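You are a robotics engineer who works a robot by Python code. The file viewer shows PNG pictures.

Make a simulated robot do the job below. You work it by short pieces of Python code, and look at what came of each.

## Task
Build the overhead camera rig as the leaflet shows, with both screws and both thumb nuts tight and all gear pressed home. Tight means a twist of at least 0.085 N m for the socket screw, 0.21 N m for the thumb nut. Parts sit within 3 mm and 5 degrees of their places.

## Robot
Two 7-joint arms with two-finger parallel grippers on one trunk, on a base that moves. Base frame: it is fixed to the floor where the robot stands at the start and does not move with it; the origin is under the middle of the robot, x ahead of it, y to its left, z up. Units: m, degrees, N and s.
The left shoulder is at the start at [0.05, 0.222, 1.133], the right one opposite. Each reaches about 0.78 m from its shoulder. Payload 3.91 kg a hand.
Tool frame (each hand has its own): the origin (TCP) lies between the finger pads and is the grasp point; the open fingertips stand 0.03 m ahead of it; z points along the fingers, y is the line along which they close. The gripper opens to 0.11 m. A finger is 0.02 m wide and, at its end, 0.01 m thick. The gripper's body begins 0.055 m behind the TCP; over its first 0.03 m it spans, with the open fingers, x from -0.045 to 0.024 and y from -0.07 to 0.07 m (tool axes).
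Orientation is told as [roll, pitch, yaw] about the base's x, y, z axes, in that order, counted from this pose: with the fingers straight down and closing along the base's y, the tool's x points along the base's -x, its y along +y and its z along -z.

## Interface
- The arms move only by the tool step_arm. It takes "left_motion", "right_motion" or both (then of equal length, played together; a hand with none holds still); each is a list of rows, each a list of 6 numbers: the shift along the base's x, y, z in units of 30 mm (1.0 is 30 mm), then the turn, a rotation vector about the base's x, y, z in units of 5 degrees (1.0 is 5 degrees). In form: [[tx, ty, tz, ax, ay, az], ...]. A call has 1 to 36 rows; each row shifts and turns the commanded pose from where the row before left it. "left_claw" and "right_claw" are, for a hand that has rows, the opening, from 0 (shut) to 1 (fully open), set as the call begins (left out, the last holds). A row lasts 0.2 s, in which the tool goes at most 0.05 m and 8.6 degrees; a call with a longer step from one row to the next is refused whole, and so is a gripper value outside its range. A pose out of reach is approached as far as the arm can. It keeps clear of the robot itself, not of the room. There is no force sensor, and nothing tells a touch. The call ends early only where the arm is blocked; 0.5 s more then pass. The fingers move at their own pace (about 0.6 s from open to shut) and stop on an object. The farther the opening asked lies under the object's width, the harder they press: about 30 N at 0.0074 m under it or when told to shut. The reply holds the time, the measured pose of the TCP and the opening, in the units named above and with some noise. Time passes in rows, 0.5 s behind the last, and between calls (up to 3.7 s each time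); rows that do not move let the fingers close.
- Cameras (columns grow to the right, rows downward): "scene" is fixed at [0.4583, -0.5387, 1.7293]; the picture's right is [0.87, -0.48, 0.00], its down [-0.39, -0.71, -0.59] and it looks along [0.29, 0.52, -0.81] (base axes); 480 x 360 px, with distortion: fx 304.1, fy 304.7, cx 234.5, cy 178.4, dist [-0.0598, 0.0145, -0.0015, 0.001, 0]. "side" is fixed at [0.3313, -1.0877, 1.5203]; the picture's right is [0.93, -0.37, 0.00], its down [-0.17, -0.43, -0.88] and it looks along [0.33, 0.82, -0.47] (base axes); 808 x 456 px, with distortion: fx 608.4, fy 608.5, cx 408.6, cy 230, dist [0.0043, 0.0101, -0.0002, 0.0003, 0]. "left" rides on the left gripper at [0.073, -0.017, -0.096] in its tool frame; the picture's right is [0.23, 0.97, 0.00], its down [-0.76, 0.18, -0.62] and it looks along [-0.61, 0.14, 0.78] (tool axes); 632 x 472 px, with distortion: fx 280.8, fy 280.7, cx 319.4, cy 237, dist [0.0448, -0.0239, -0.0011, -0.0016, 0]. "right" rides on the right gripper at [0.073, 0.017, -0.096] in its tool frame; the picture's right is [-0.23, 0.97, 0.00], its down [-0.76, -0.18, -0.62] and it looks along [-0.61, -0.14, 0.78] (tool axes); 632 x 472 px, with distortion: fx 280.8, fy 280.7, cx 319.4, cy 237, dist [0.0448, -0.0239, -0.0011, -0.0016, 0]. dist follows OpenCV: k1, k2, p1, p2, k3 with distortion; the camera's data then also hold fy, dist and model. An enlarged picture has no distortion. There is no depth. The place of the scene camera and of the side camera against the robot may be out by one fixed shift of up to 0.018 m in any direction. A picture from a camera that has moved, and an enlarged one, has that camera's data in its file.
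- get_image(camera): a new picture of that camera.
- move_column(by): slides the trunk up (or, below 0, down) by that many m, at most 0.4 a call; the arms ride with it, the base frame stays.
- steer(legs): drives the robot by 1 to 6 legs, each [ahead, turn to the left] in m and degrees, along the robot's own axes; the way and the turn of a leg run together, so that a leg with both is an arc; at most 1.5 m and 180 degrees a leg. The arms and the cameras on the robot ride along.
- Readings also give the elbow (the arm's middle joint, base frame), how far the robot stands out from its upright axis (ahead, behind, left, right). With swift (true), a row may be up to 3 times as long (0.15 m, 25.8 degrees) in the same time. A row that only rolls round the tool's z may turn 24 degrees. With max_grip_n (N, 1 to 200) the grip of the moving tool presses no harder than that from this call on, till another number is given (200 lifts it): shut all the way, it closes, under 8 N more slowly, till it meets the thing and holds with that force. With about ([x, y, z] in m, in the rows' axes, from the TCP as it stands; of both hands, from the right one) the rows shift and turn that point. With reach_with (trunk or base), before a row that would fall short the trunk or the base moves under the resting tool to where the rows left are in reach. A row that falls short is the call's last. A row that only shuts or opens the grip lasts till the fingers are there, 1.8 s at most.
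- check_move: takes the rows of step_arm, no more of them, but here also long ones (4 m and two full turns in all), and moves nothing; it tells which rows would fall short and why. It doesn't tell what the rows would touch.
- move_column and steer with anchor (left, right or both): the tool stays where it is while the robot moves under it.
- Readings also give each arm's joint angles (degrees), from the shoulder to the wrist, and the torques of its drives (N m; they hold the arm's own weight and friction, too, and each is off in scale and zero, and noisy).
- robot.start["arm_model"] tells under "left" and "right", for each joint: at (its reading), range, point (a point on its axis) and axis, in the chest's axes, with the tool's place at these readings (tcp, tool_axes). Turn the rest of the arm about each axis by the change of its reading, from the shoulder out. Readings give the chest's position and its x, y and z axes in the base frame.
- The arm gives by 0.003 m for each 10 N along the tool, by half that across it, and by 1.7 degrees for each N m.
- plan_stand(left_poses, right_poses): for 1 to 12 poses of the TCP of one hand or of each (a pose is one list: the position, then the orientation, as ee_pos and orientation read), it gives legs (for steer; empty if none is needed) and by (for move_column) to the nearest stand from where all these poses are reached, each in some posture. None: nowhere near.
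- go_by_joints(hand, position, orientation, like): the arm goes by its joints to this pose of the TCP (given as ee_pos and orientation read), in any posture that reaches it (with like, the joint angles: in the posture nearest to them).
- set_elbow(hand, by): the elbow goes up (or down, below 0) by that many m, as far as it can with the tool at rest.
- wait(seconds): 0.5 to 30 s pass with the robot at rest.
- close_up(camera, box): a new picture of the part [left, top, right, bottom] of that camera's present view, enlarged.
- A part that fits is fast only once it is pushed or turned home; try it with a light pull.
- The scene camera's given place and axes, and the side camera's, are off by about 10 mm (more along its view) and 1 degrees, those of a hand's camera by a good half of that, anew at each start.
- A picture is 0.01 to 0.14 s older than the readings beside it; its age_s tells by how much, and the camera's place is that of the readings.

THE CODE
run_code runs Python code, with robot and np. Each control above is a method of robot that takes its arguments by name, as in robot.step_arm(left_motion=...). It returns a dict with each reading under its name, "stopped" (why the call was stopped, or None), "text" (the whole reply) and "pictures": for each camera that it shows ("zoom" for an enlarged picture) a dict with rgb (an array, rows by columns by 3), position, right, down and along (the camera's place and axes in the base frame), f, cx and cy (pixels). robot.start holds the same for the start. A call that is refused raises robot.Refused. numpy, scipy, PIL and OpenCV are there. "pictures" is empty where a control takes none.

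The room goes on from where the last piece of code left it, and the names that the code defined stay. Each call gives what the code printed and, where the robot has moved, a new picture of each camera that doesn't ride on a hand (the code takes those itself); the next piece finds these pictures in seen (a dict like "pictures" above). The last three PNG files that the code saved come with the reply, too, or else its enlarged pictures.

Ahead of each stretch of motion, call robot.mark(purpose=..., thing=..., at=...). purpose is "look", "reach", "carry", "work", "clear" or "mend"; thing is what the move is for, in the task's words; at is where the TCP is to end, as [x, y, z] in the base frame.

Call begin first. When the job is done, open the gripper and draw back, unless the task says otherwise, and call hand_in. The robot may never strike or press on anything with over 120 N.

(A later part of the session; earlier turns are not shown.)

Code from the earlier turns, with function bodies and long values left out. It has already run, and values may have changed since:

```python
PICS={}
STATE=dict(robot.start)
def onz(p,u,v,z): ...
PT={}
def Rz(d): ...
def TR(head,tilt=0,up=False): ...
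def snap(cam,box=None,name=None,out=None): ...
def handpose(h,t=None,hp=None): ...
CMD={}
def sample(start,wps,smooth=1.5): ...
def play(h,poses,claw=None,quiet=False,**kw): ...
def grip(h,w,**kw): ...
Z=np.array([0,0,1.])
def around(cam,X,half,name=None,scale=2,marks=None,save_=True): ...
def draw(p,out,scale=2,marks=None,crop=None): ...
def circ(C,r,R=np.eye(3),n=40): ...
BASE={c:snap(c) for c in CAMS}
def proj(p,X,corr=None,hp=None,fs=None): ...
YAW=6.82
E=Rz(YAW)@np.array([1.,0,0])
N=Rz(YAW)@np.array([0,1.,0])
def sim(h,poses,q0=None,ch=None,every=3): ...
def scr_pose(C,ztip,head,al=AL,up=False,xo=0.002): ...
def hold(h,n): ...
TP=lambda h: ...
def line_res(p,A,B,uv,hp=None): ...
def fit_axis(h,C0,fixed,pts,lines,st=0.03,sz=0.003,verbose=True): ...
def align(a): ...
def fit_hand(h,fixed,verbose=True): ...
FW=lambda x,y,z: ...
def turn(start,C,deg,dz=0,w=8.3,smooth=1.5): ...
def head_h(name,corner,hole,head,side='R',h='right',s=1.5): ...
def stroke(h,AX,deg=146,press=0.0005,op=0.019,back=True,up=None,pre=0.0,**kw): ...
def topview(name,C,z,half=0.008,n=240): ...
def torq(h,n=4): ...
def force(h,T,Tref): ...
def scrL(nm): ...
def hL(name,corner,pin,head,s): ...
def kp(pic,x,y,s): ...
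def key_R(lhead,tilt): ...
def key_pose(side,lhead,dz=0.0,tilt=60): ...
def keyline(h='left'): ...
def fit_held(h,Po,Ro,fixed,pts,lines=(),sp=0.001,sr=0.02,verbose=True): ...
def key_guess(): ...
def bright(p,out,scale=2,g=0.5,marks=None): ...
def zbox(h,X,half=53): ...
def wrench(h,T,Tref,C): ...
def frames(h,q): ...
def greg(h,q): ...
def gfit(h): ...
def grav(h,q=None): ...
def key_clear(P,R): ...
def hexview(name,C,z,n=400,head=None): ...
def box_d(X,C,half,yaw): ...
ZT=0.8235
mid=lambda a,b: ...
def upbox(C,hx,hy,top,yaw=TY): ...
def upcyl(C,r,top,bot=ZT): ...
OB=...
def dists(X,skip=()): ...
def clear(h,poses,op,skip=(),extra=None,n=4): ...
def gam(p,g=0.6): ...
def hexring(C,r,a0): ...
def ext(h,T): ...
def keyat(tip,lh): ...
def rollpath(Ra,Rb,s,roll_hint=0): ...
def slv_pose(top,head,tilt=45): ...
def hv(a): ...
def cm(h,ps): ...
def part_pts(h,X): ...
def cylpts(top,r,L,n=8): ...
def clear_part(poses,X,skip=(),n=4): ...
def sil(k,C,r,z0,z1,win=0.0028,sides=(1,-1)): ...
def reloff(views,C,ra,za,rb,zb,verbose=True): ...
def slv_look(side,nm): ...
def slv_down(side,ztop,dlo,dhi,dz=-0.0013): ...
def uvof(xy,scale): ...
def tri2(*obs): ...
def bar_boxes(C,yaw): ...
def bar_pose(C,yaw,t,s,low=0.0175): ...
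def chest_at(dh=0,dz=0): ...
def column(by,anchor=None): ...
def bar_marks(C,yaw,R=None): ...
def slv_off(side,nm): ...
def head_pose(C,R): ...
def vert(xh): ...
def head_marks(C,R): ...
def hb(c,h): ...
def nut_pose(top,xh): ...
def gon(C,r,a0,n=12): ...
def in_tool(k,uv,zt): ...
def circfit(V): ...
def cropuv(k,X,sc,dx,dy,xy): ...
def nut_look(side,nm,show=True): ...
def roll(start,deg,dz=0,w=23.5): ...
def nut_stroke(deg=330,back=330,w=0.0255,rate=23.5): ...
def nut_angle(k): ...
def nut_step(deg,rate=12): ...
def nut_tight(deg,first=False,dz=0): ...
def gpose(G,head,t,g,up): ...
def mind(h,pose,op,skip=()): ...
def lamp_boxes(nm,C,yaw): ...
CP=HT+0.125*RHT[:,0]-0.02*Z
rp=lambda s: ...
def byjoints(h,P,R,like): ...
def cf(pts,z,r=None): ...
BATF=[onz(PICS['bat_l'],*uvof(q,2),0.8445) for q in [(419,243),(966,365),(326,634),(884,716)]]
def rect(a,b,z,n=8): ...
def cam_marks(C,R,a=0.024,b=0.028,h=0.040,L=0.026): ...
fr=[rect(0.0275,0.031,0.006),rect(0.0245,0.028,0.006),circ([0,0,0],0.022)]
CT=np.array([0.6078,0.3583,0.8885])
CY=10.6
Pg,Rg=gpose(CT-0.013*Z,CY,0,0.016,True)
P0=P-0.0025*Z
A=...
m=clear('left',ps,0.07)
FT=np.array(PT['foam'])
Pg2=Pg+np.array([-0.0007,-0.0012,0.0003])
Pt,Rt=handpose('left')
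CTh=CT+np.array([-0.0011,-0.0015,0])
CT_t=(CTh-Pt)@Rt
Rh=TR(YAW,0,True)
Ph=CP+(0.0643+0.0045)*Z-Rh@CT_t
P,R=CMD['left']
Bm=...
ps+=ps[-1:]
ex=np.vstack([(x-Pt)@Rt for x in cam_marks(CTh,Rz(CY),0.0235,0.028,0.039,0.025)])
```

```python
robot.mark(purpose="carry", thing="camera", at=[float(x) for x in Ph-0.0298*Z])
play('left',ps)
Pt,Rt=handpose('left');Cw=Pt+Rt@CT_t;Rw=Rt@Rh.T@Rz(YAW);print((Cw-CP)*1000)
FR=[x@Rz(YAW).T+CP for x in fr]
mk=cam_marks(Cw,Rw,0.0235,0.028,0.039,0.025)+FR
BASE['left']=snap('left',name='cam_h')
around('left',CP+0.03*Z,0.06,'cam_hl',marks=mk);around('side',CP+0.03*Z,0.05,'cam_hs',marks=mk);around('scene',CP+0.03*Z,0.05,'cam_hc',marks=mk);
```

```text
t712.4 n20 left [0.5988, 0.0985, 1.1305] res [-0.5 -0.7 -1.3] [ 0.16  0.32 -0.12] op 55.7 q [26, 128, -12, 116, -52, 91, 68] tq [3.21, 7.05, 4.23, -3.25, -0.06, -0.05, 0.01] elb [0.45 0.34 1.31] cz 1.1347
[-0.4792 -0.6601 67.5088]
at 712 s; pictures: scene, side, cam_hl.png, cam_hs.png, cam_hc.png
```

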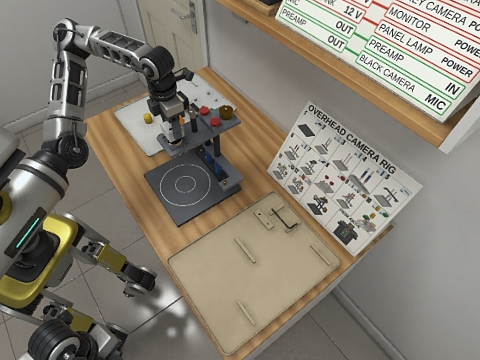

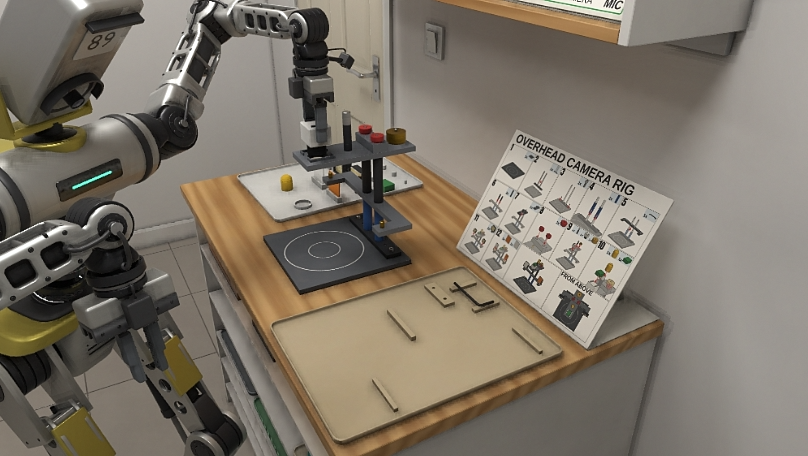

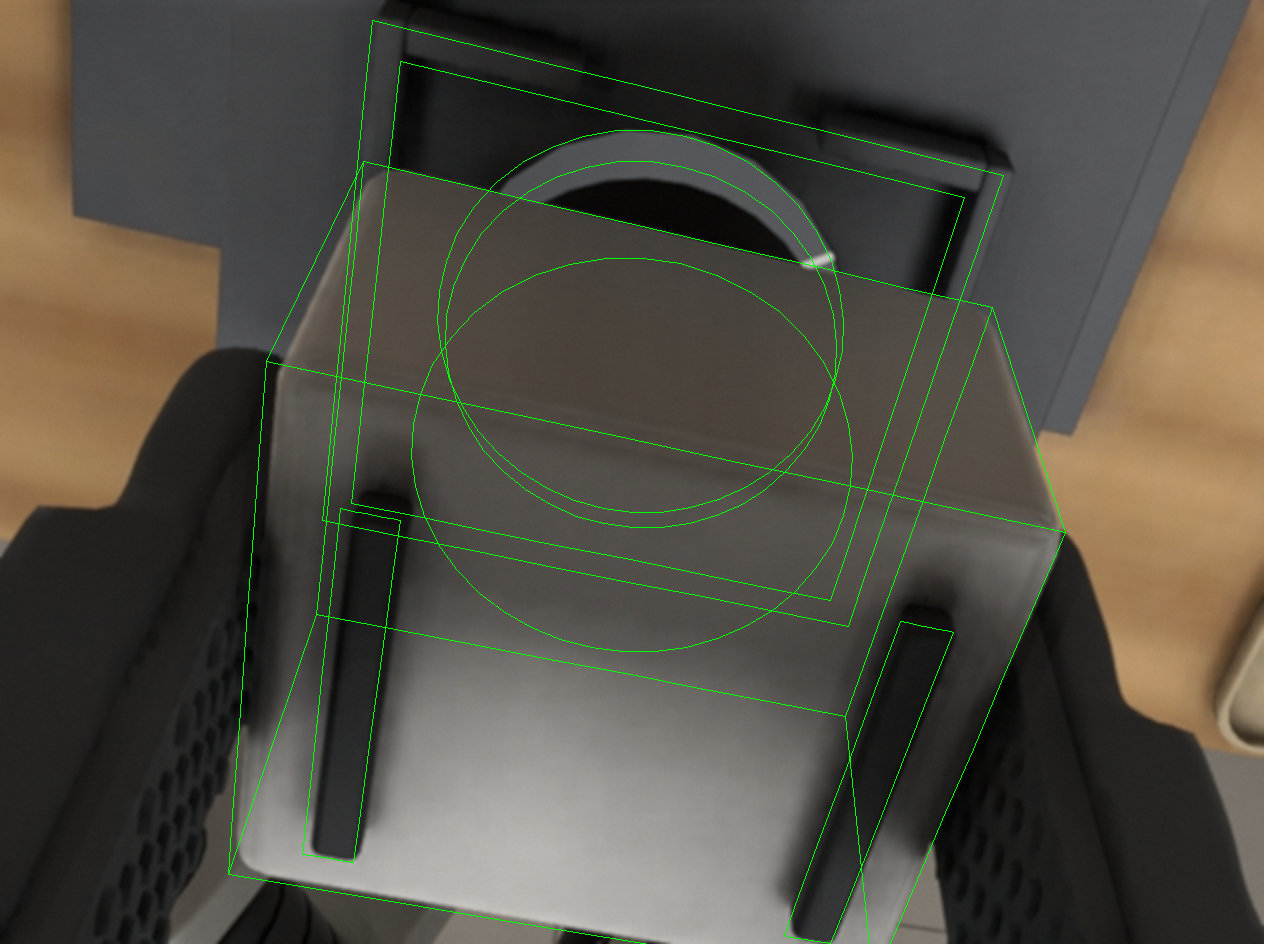

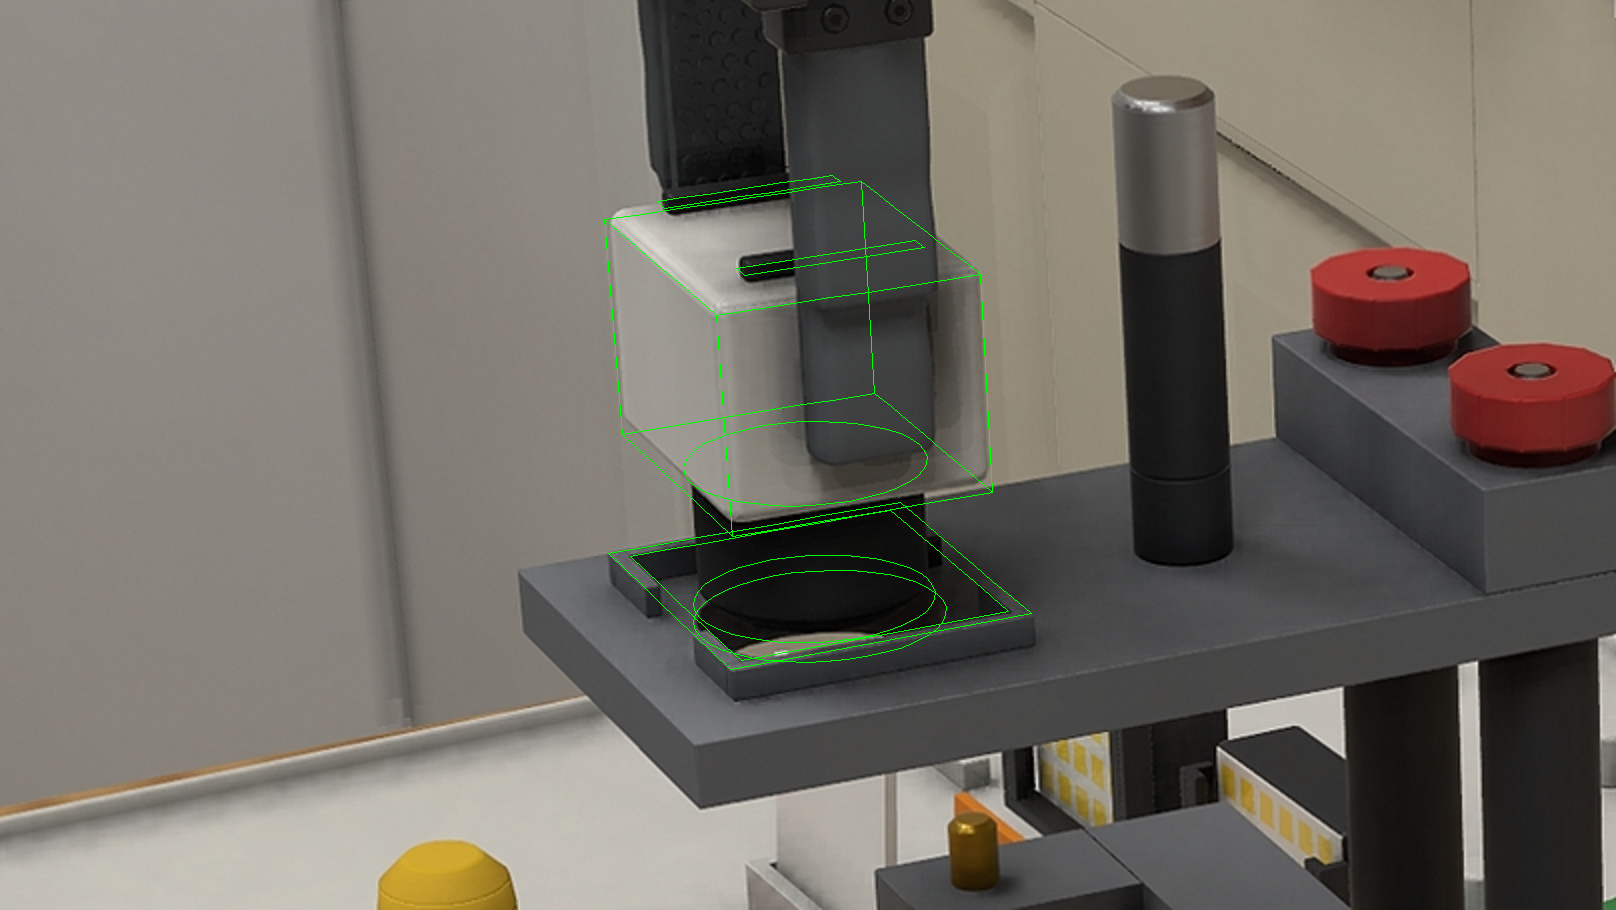

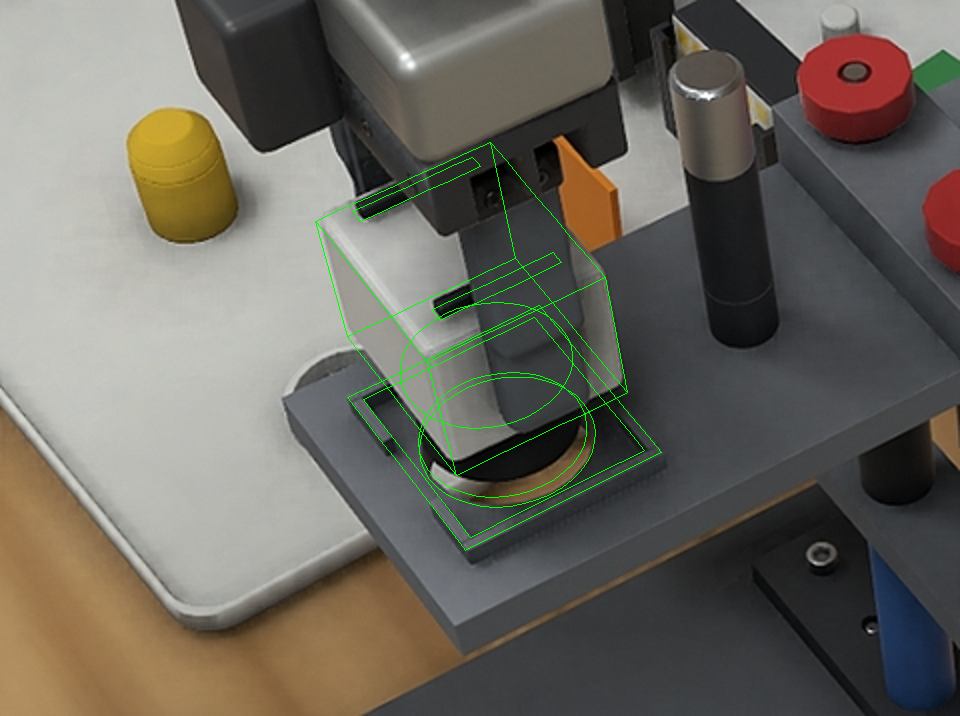

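```python
E0=ext('left',STATE['left_joint torques'])
P,R=CMD['left'];P1=P+0.0008*E+0.0001*N-0.002*Z
ps=sample(CMD['left'],[(P1,R,2.5),(P1-0.019*Z,R,6)])
play('left',ps)
force('left',ext('left',STATE['left_joint torques']),E0)
Pt,Rt=handpose('left');Cw=Pt+Rt@CT_t+0.0012*Z;Rw=Rt@Rh.T@Rz(YAW);print((Cw-CP)@Rz(YAW)*1000)
mk=[cam_marks(Cw,Rw,0.0235,0.028,0.039,0.025)[1]]+FR[:2]
BASE['left']=snap('left')
for cam,k in [('left','cam_hl2'),('side','cam_hs2'),('scene','cam_hc2')]:
    p=around(cam,CP+0.012*Z,0.05,k,save_=False)
    if cam=='left': bright(p,k+'.png',2,0.5)
    else:
        c=proj(p,CP+0.01*Z);w=135 if cam=='side' else 100
        q=dict(p);q['rgb']=(255*(p['rgb']/255.)**0.7).astype(np.uint8)
        draw(q,k+'.png',5 if cam=='side' else 6,crop=(int(c[0]-w),int(c[1]-w*0.65),int(c[0]+w),int(c[1]+w*0.65)))
```

```text
t713.9 n6 left [0.6015, 0.0999, 1.1113] res [1.5 0.5 0.5] [ 0.08  0.21 -0.12] op 55.7 q [27, 126, -15, 118, -54, 88, 68] tq [3.73, 7.01, 4.2, -3.0, -0.12, -0.07, 0.02] elb [0.45 0.34 1.3 ] cz 1.1347
force of the hand [ 0.1  0.  -0.2]
[ 2.2974  0.4664 49.5079]
at 714 s; pictures: scene, side, cam_hl2.png, cam_hs2.png, cam_hc2.png
```

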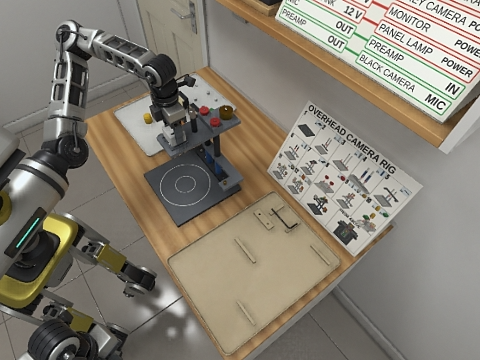

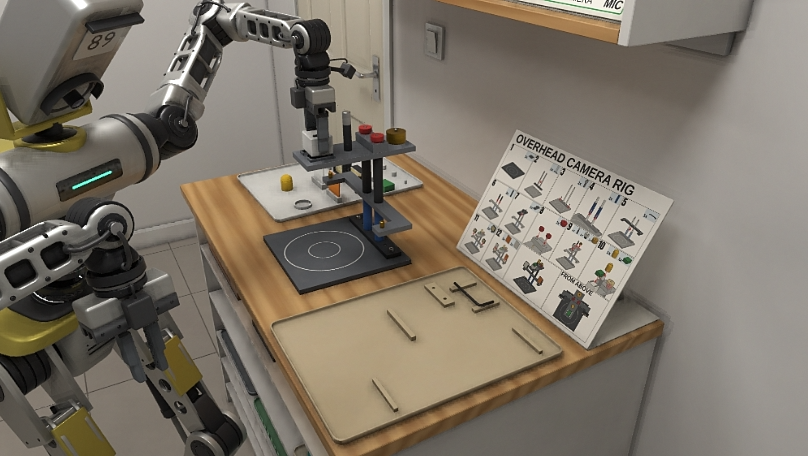

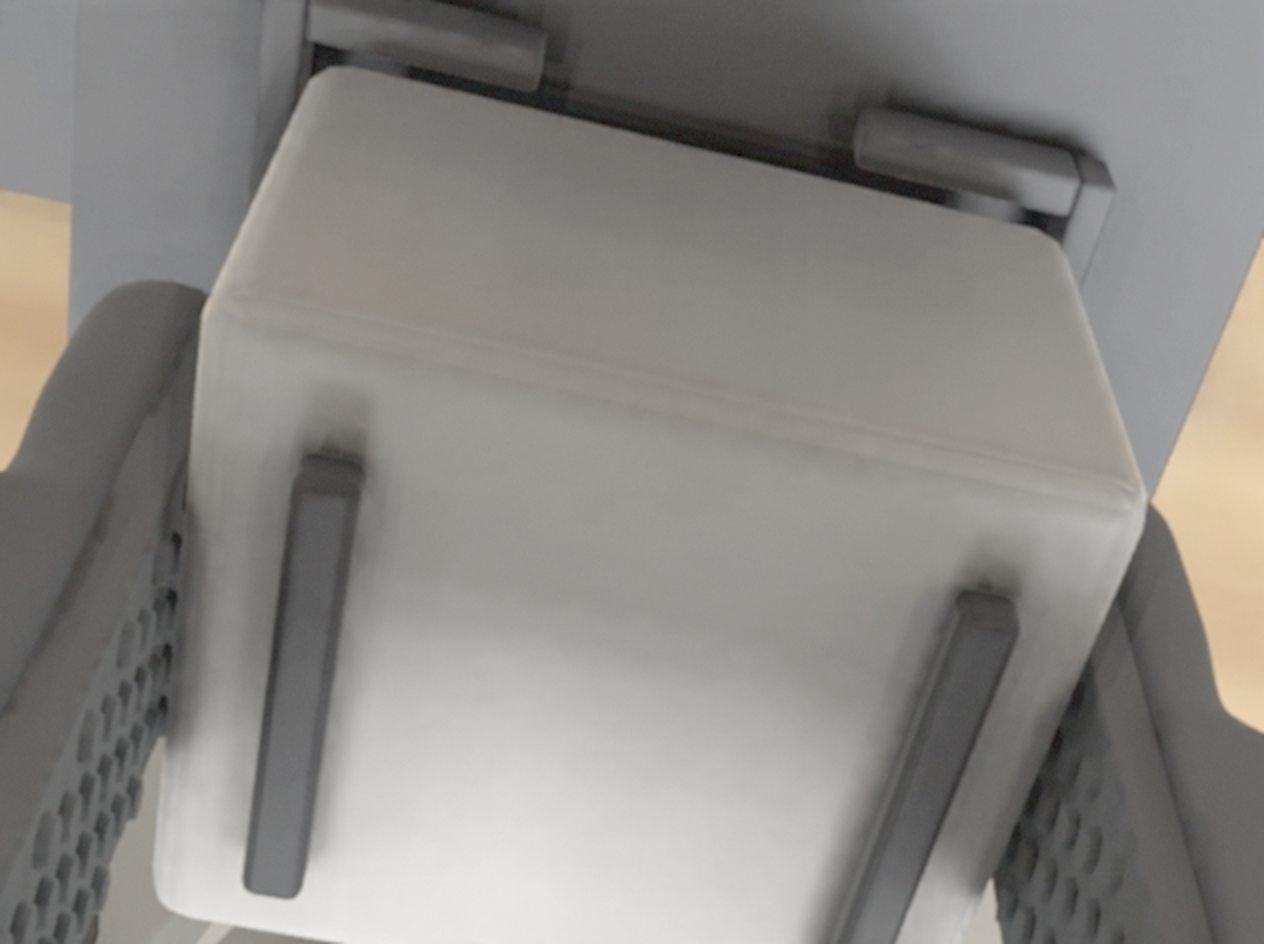

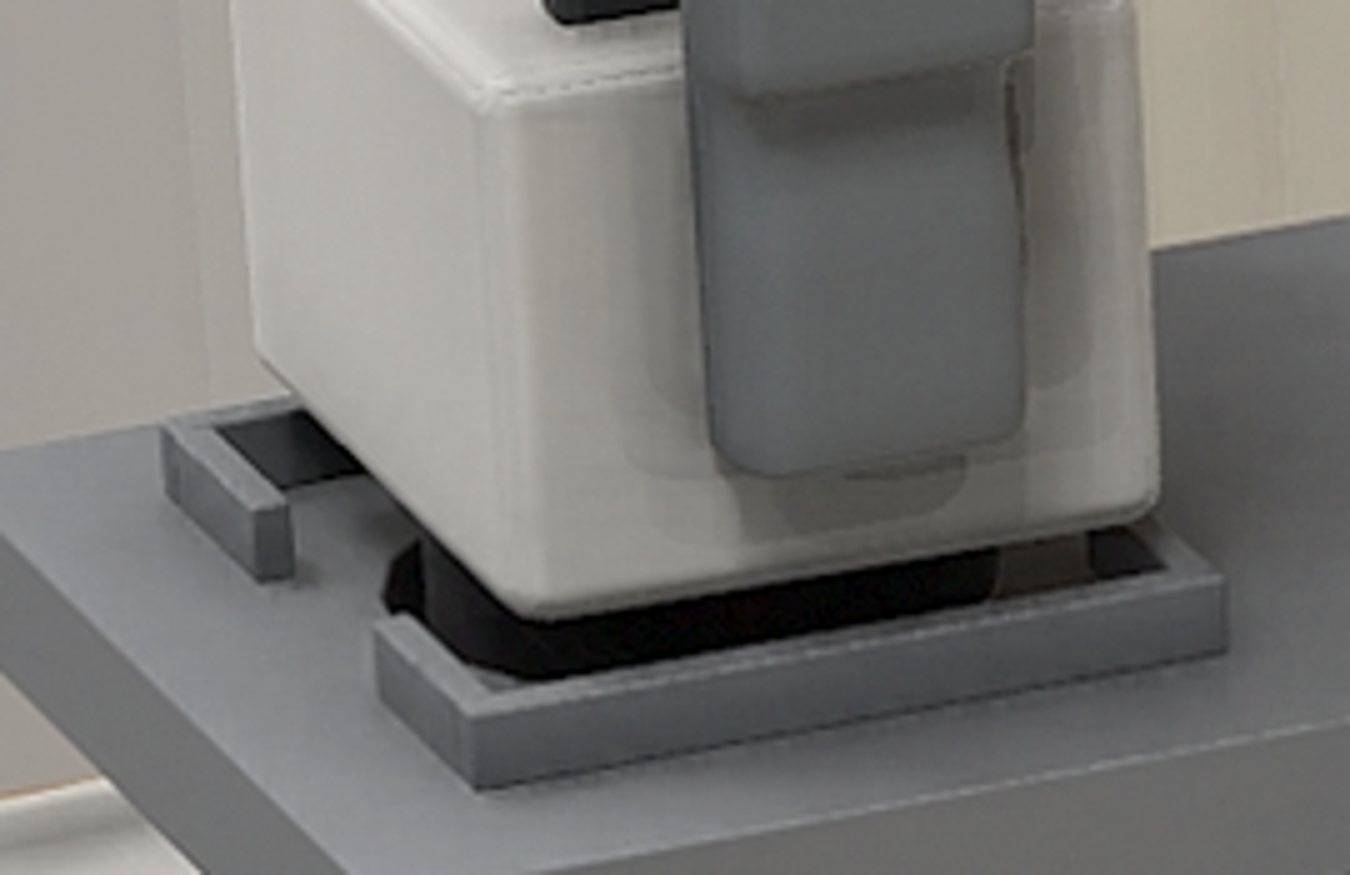

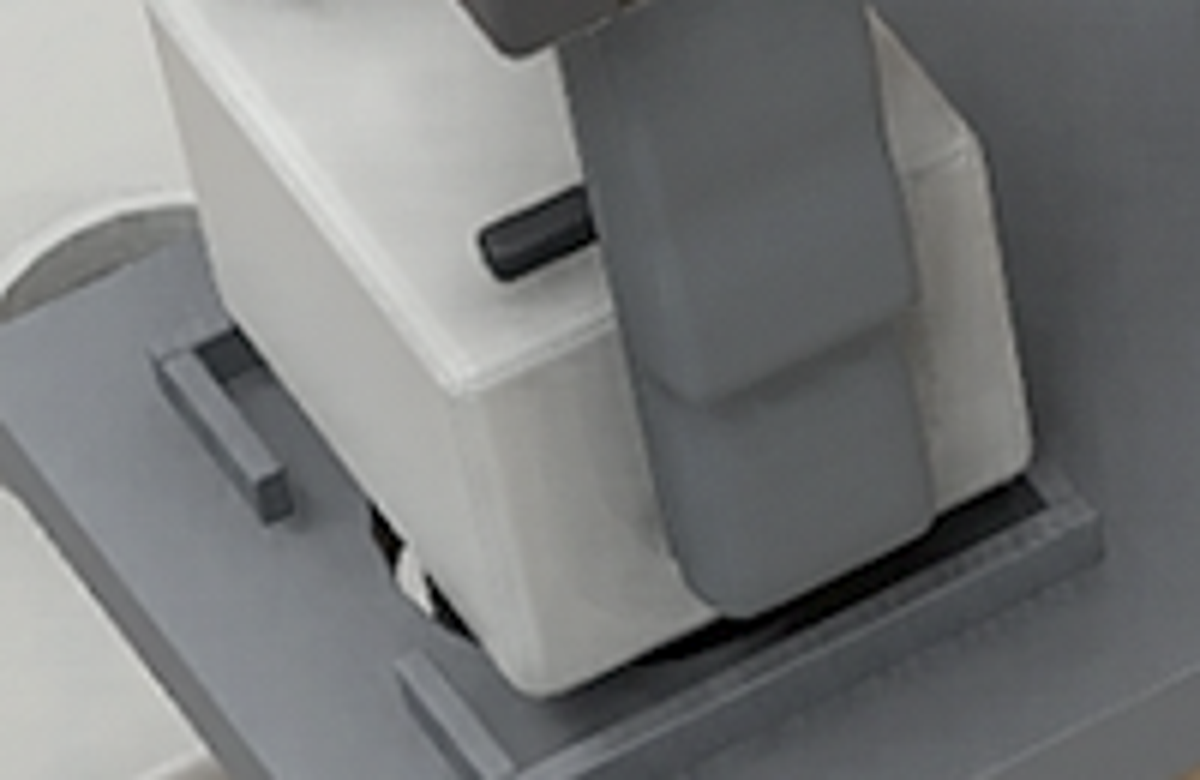

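```python
p=PICS['cam_hl2']
f=lambda q,z:(onz(p,*uvof(q,2),CP[2]+z)-CP)@Rz(YAW)*1000
a,b=f((312,42),0.006),f((1068,216),0.006);print('frame',a,b,np.degrees(np.arctan2(a[0]-b[0],a[1]-b[1])))
a,b=f((360,68),0.012),f((1020,226),0.012);print('body rear edge',a,b,np.degrees(np.arctan2(a[0]-b[0],a[1]-b[1])))
print('sides',f((306,82),0.0135),f((1064,250),0.0135), f((206,300),0.047),f((1144,490),0.047))
print('rails',f((327,495),0.0535),f((272,890),0.0535),f((983,630),0.0535))
```

```text
frame [25.5798 28.5844  6.    ] [ 25.7145 -28.2267   6.    ] -0.13582415893520347
body rear edge [26.792  24.4241 12.    ] [ 26.4131 -23.4754  12.    ] 0.45327653534250534
sides [25.5521 27.7563 13.5   ] [ 25.9872 -26.7815  13.5   ] [25.2711 27.6546 47.    ] [ 25.8505 -27.2151  47.    ]
rails [18.4505 19.2114 53.5   ] [-11.8638  19.5404  53.5   ] [ 18.1863 -19.0191  53.5   ]
at 714 s; pictures: none, as the robot has not moved
```

```python
P,R=CMD['left'];P1=P-0.0015*E-0.00015*N-0.001*Z;R=Rz(0.6)@R
robot.mark(purpose="work", thing="camera", at=[float(x) for x in P1-0.0095*Z])
ps=sample(CMD['left'],[(P1,R,1.3),(P1-0.0135*Z,R,2.5)])
play('left',ps)
force('left',ext('left',STATE['left_joint torques']),E0)
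def look_cam(k):
    p=around('side',CP+0.012*Z,0.05,k,save_=False);c=proj(p,CP+0.015*Z);w=150
    q=dict(p);q['rgb']=(255*(p['rgb']/255.)**0.7).astype(np.uint8)
    draw(q,k+'.png',4,[rect(0.0235,0.028,0.039)@Rz(YAW).T+CP],crop=(int(c[0]-w),int(c[1]-w*0.75),int(c[0]+w),int(c[1]+w*0.65)))
look_cam('cam_s3')
```

```text
t716.0 n9 left [0.5986, 0.0991, 1.1014] res [0.  0.1 5.1] [-0.22 -0.63 -0.32] op 55.7 q [28, 126, -17, 120, -55, 86, 69] tq [0.82, 5.65, 1.58, -0.64, 0.26, -0.06, 0.06] elb [0.45 0.35 1.3 ] cz 1.1354
force of the hand [ -1.4  -0.5 -11.5]
at 716 s; pictures: scene, side, cam_s3.png
```

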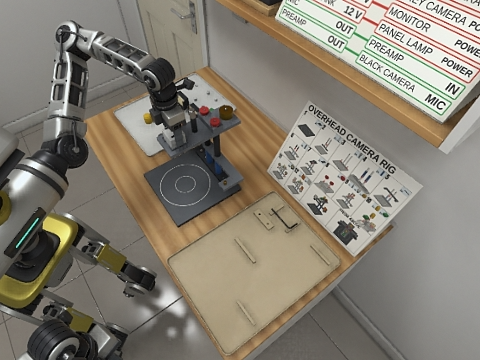

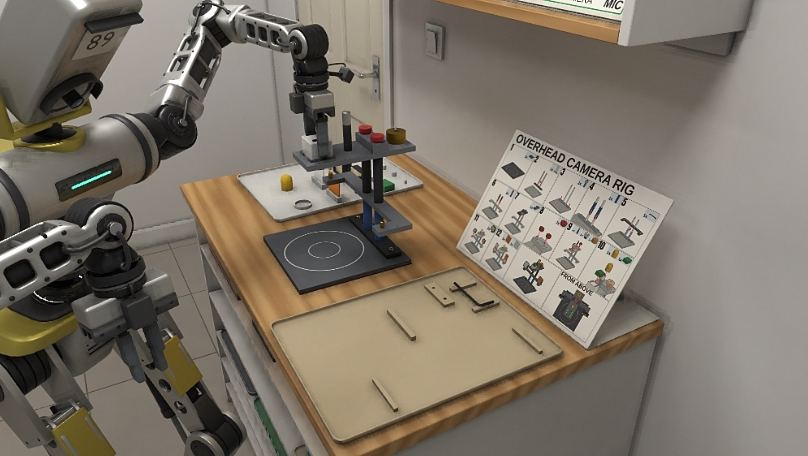

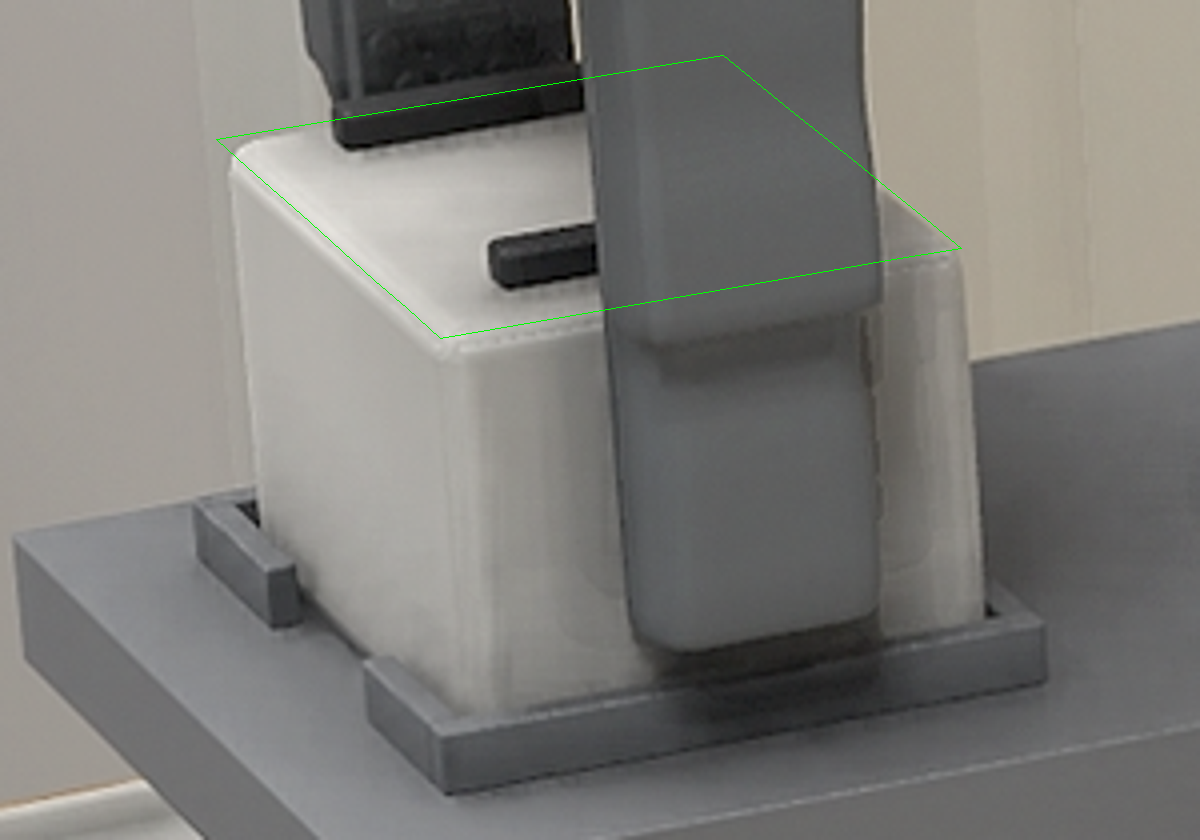

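```python
P,R=CMD['left']
play('left',[(P+d*Z,R) for d in (0.0035,0.006,0.0078)])
force('left',ext('left',STATE['left_joint torques']),E0)
look_cam('cam_s4')
```

```text
t716.9 n3 left [0.5988, 0.0995, 1.1036] res [ 0.2  0.5 -0.5] [ 0.    0.   -0.22] op 55.7 q [27, 126, -16, 120, -54, 87, 69] tq [3.76, 7.7, 4.48, -3.08, 0.07, 0.03, -0.02] elb [0.45 0.34 1.3 ] cz 1.1353
force of the hand [-0.8  0.2  1.6]
at 717 s; pictures: scene, side, cam_s4.png
```

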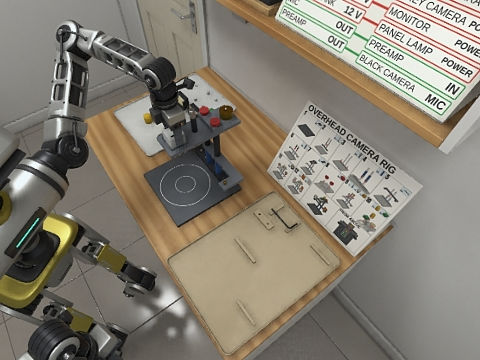

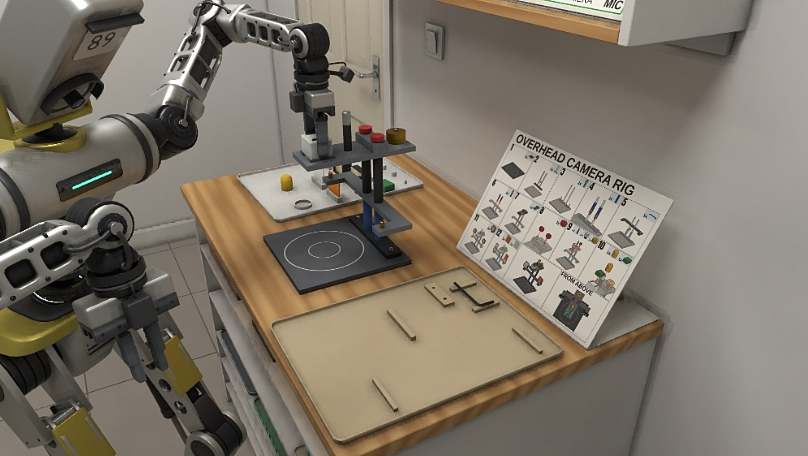

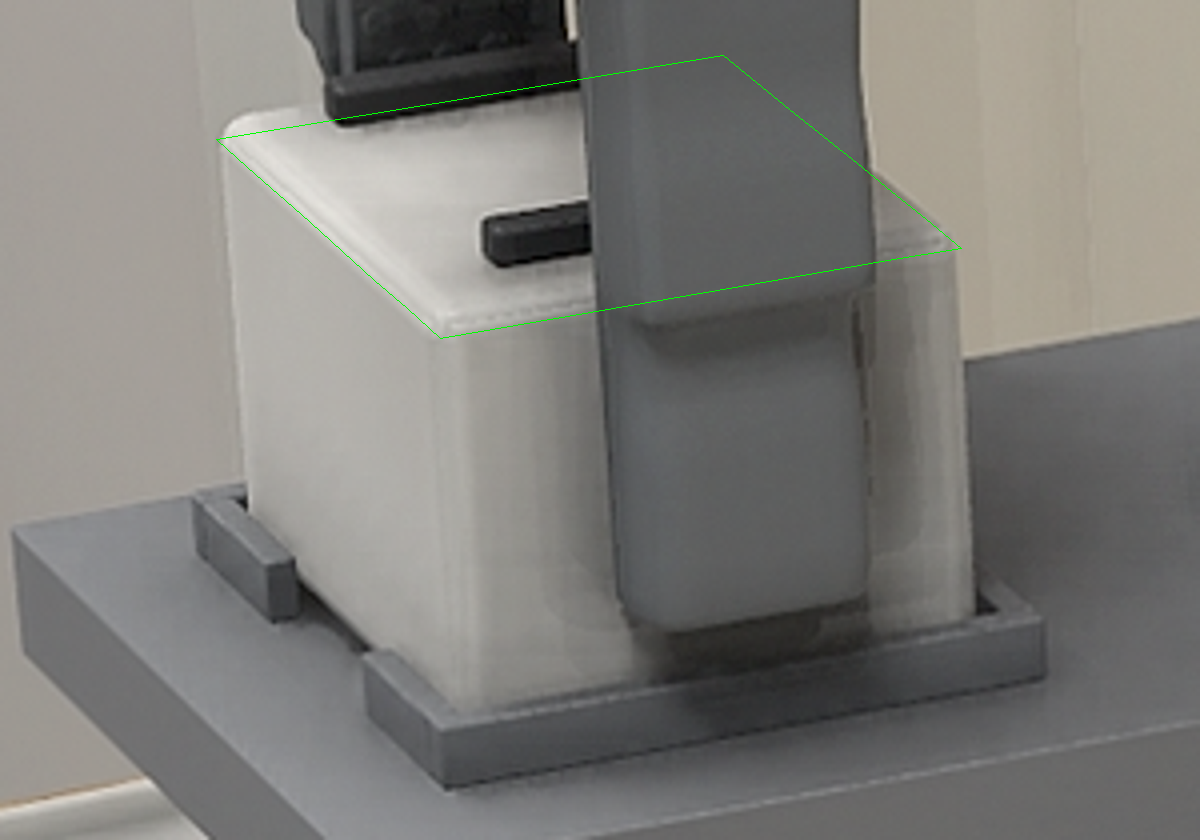

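```python
P,R=CMD['left'];P=P+0.0003*E
play('left',[(P-d*Z,R) for d in (0.003,0.006,0.009,0.0115,0.013,0.013)])
force('left',ext('left',STATE['left_joint torques']),E0)
look_cam('cam_s5')
P,R=CMD['left']
play('left',[(P+d*Z,R) for d in (0.005,0.009,0.012,0.0137)])
force('left',ext('left',STATE['left_joint torques']),E0)
look_cam('cam_s6')
```

```text
t718.4 n6 left [0.5978, 0.0992, 1.1019] res [-1.1  0.1 10.8] [-0.12 -0.62 -0.22] op 55.7 q [28, 126, -17, 120, -56, 86, 69] tq [-1.18, 4.46, -0.21, -0.16, -0.4, -0.2, 0.05] elb [0.45 0.35 1.29] cz 1.1351
force of the hand [  1.8   0.2 -19.7]
t719.5 n4 left [0.5989, 0.0991, 1.1043] res [ 0.   0.  -0.5] [-0.01  0.1  -0.22] op 55.7 q [27, 126, -16, 120, -55, 87, 69] tq [3.73, 7.66, 4.36, -3.26, 0.02, 0.05, -0.03] elb [0.45 0.34 1.3 ] cz 1.1346
force of the hand [-0.5  0.5  1.5]
at 720 s; pictures: scene, side, cam_s5.png, cam_s6.png
```

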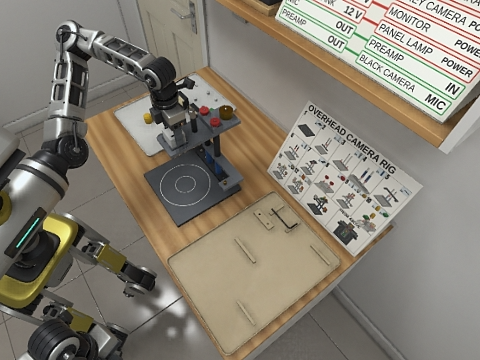

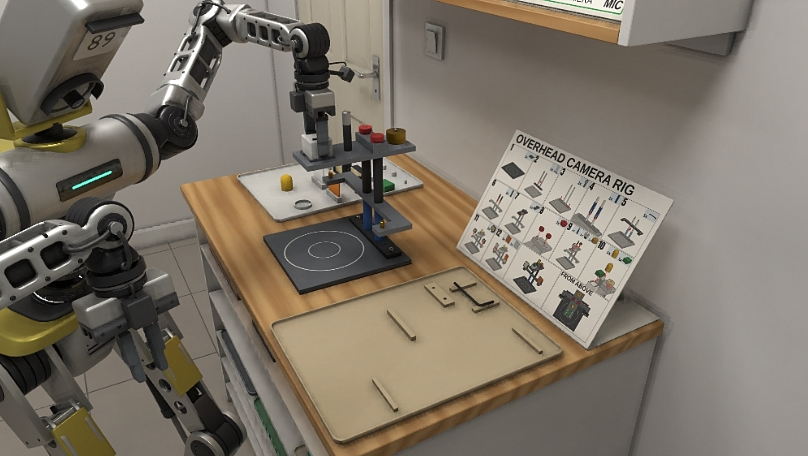

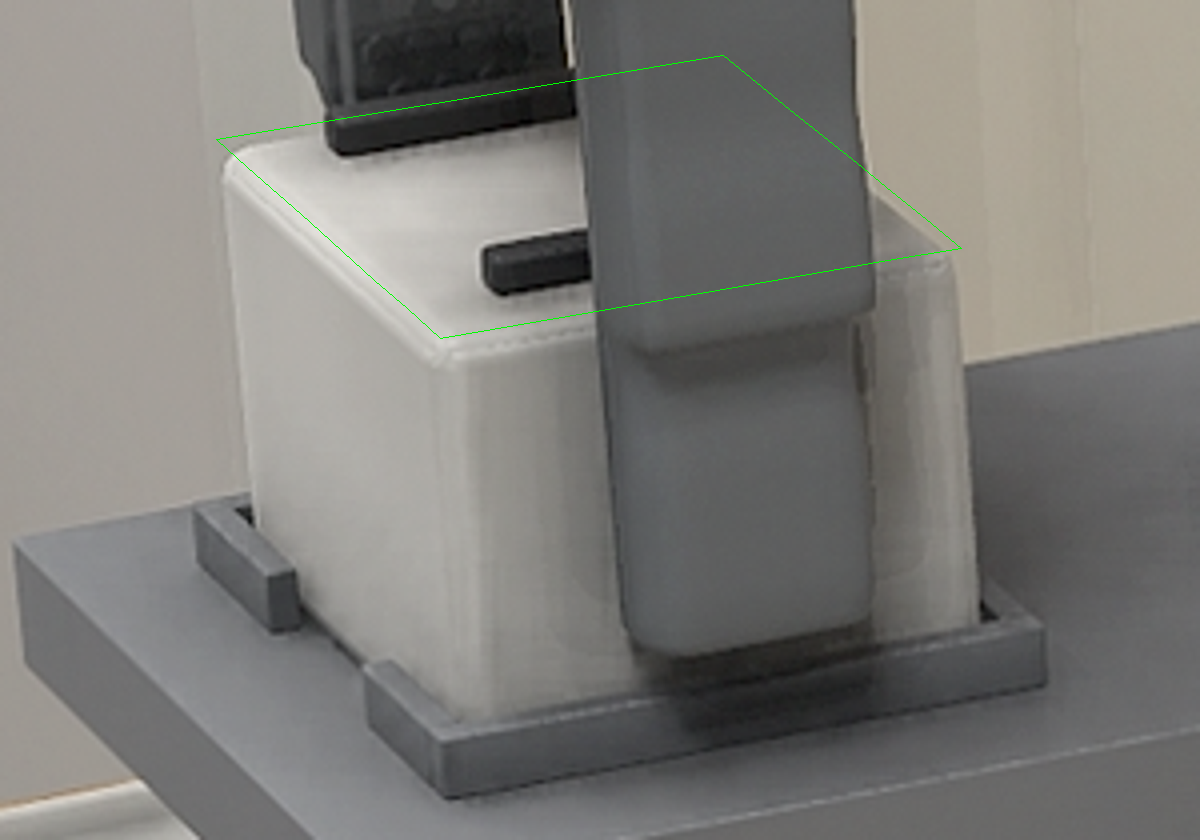

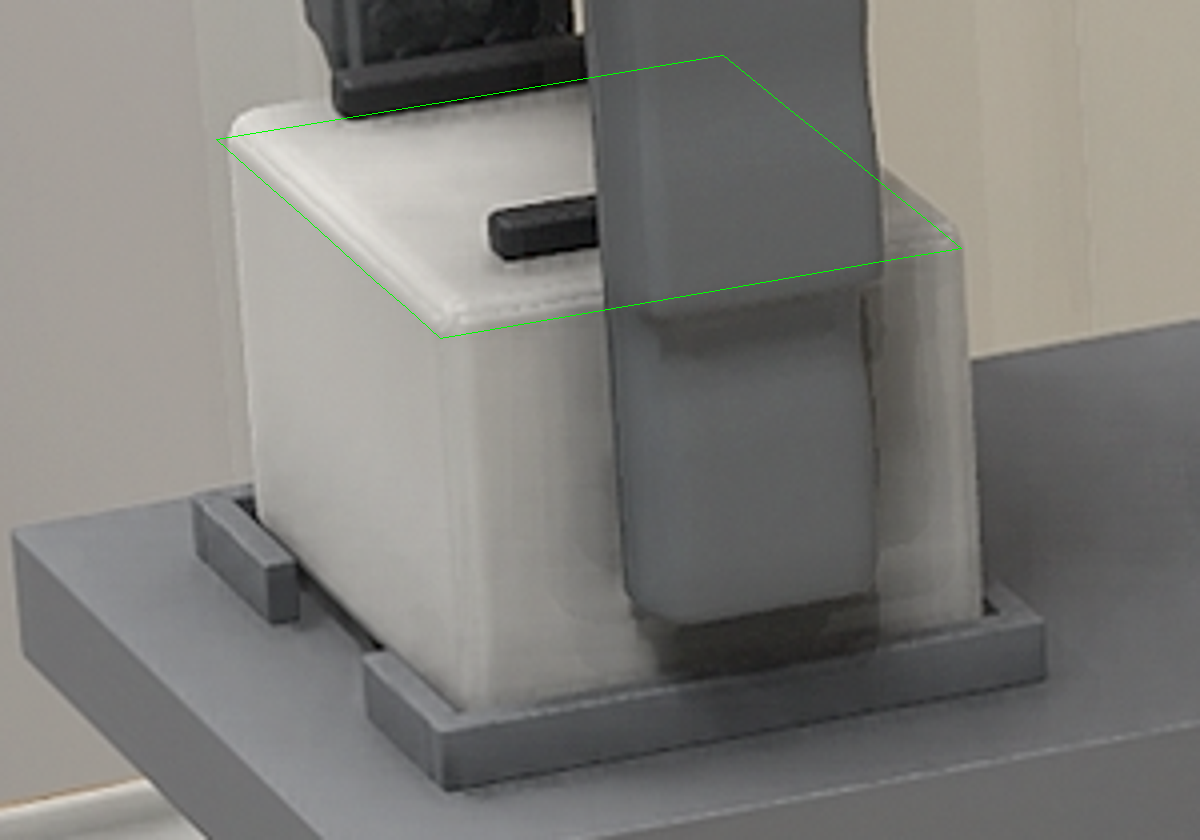

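```python
P,R=CMD['left']
play('left',[(P-d*Z+0.0006*E*min(1,d/0.015),R) for d in (0.003,0.007,0.011,0.015,0.018,0.0195,0.0195,0.0195,0.0195)])
force('left',ext('left',STATE['left_joint torques']),E0)
look_cam('cam_s7')
play('left',[(P-d*Z,R) for d in (0.013,0.007,0.003,0.0)])
force('left',ext('left',STATE['left_joint torques']),E0)
look_cam('cam_s8')
```

```text
t721.4 n9 left [0.5988, 0.0994, 1.1003] res [-0.7  0.3 15. ] [-0.06 -1.12 -0.32] op 55.7 q [28, 126, -17, 120, -56, 86, 69] tq [-4.31, 2.08, -2.25, 2.02, 0.13, -0.61, 0.08] elb [0.45 0.35 1.29] cz 1.1354
force of the hand [  0.8  -2.6 -31.4]
t722.5 n4 left [0.5991, 0.0986, 1.1048] res [ 0.2 -0.5  0. ] [-0.01  0.1  -0.22] op 55.7 q [27, 126, -16, 120, -55, 87, 69] tq [3.68, 7.73, 4.42, -3.19, 0.01, 0.02, -0.04] elb [0.45 0.34 1.3 ] cz 1.1342
force of the hand [-0.5  0.4  1.4]
at 723 s; pictures: scene, side, cam_s7.png, cam_s8.png
```

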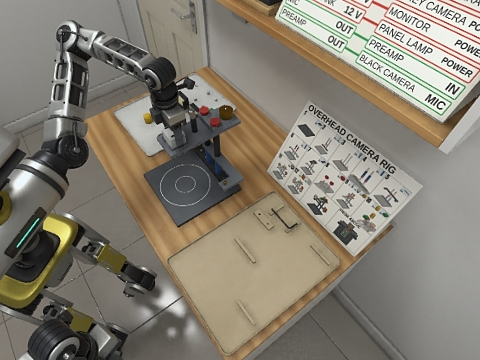

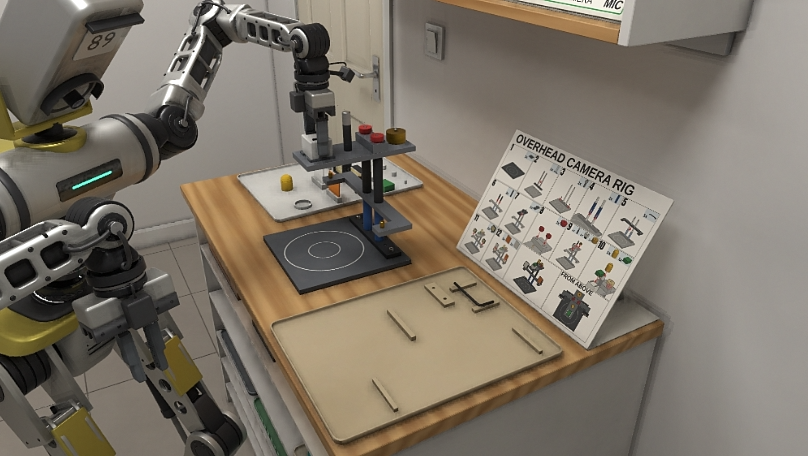

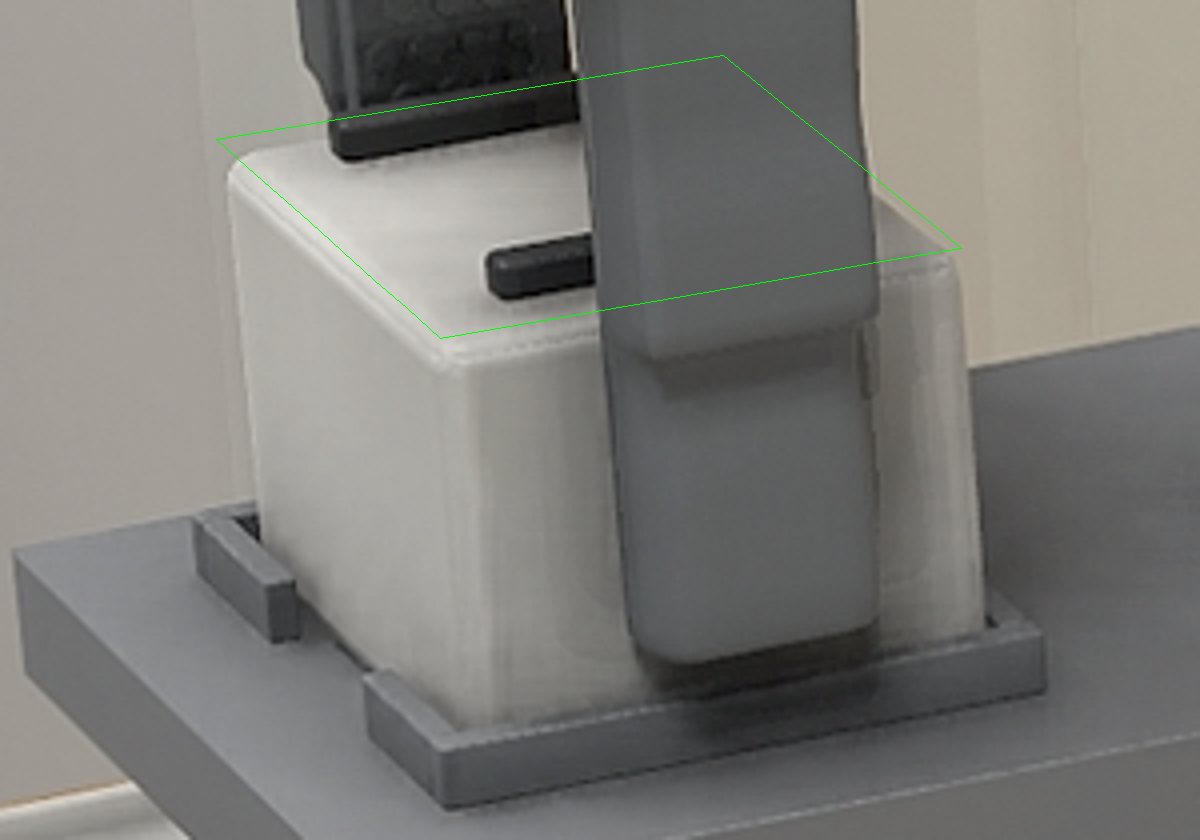

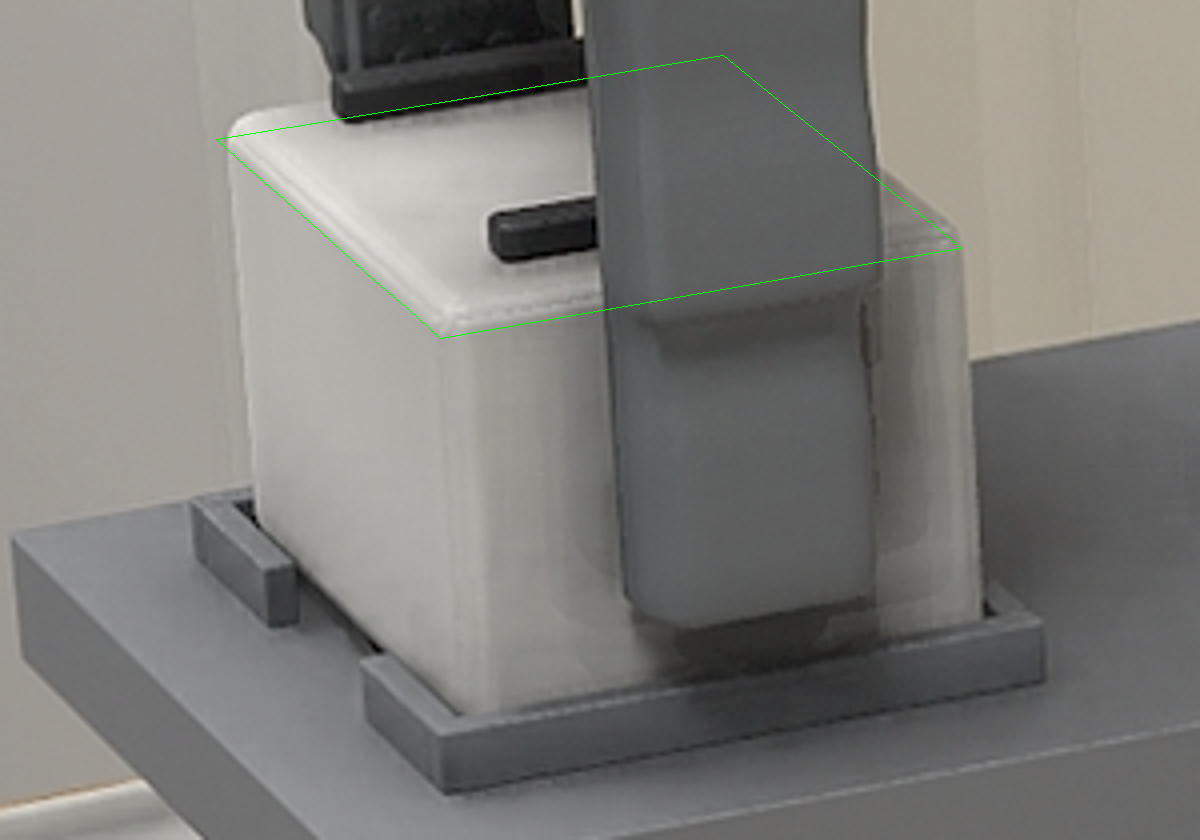

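```python
P,R=CMD['left']
robot.mark(purpose="carry", thing="camera", at=[float(x) for x in P-0.003*Z])
play('left',[(P-d*Z,R) for d in (0.002,0.0035)])
force('left',ext('left',STATE['left_joint torques']),E0)
BC=np.mean(BATF[:2],0)-0.017*hv(17.1);print(BC,np.degrees(np.arctan2(*(BATF[0]-BATF[1])[[1,0]])),np.linalg.norm(BATF[0]-BATF[1]))
def bat_marks(C,R,a=0.017,b=0.022,h=0.020):
    m=[rect(a,b,0),rect(a,b,-h)]+[np.array([(sx*a,sy*b,0),(sx*a,sy*b,-h)]) for sx in(1,-1) for sy in(1,-1)]
    return [x@R.T+C for x in m]
mk=bat_marks(BC,Rz(17.1))
around('side',BC,0.04,'bat_s',marks=mk);around('scene',BC,0.04,'bat_c',marks=mk)
draw(PICS['bat_l'],'bat_l.png',2,mk)
print([k for k in OB])
```

```text
t723.2 n2 left [0.598, 0.0981, 1.1018] res [-0.9 -1.   0.5] [ 0.    0.   -0.22] op 55.7 q [27, 126, -16, 120, -55, 87, 69] tq [3.34, 6.69, 4.01, -2.76, -0.11, -0.21, -0.04] elb [0.45 0.34 1.3 ] cz 1.1343
force of the hand [ 0.4 -0.6 -1.7]
[0.842  0.3763 0.8445] 107.17762411598522 0.04387697640013792
['orange', 'white', 'lampA', 'lampB', 'foam', 'bat', 'rodL', 'rodR', 'foot', 'plate', 'table', 'slvR', 'slvL', 'leaflet', 'bar', 'earN', 'earF', 'pinN', 'pinF', 'blkR', 'blkL', 'head', 'hblock', 'wpin', 'mpin', 'frame', 'nutR', 'whold', 'ohold', 'nutL', 'lampAr', 'lampBr', 'strip', 'pg1', 'pg2', 'pg3', 'pg4', 'wt', 'mic']
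at 723 s; pictures: scene, side, bat_s.png, bat_c.png, bat_l.png
```

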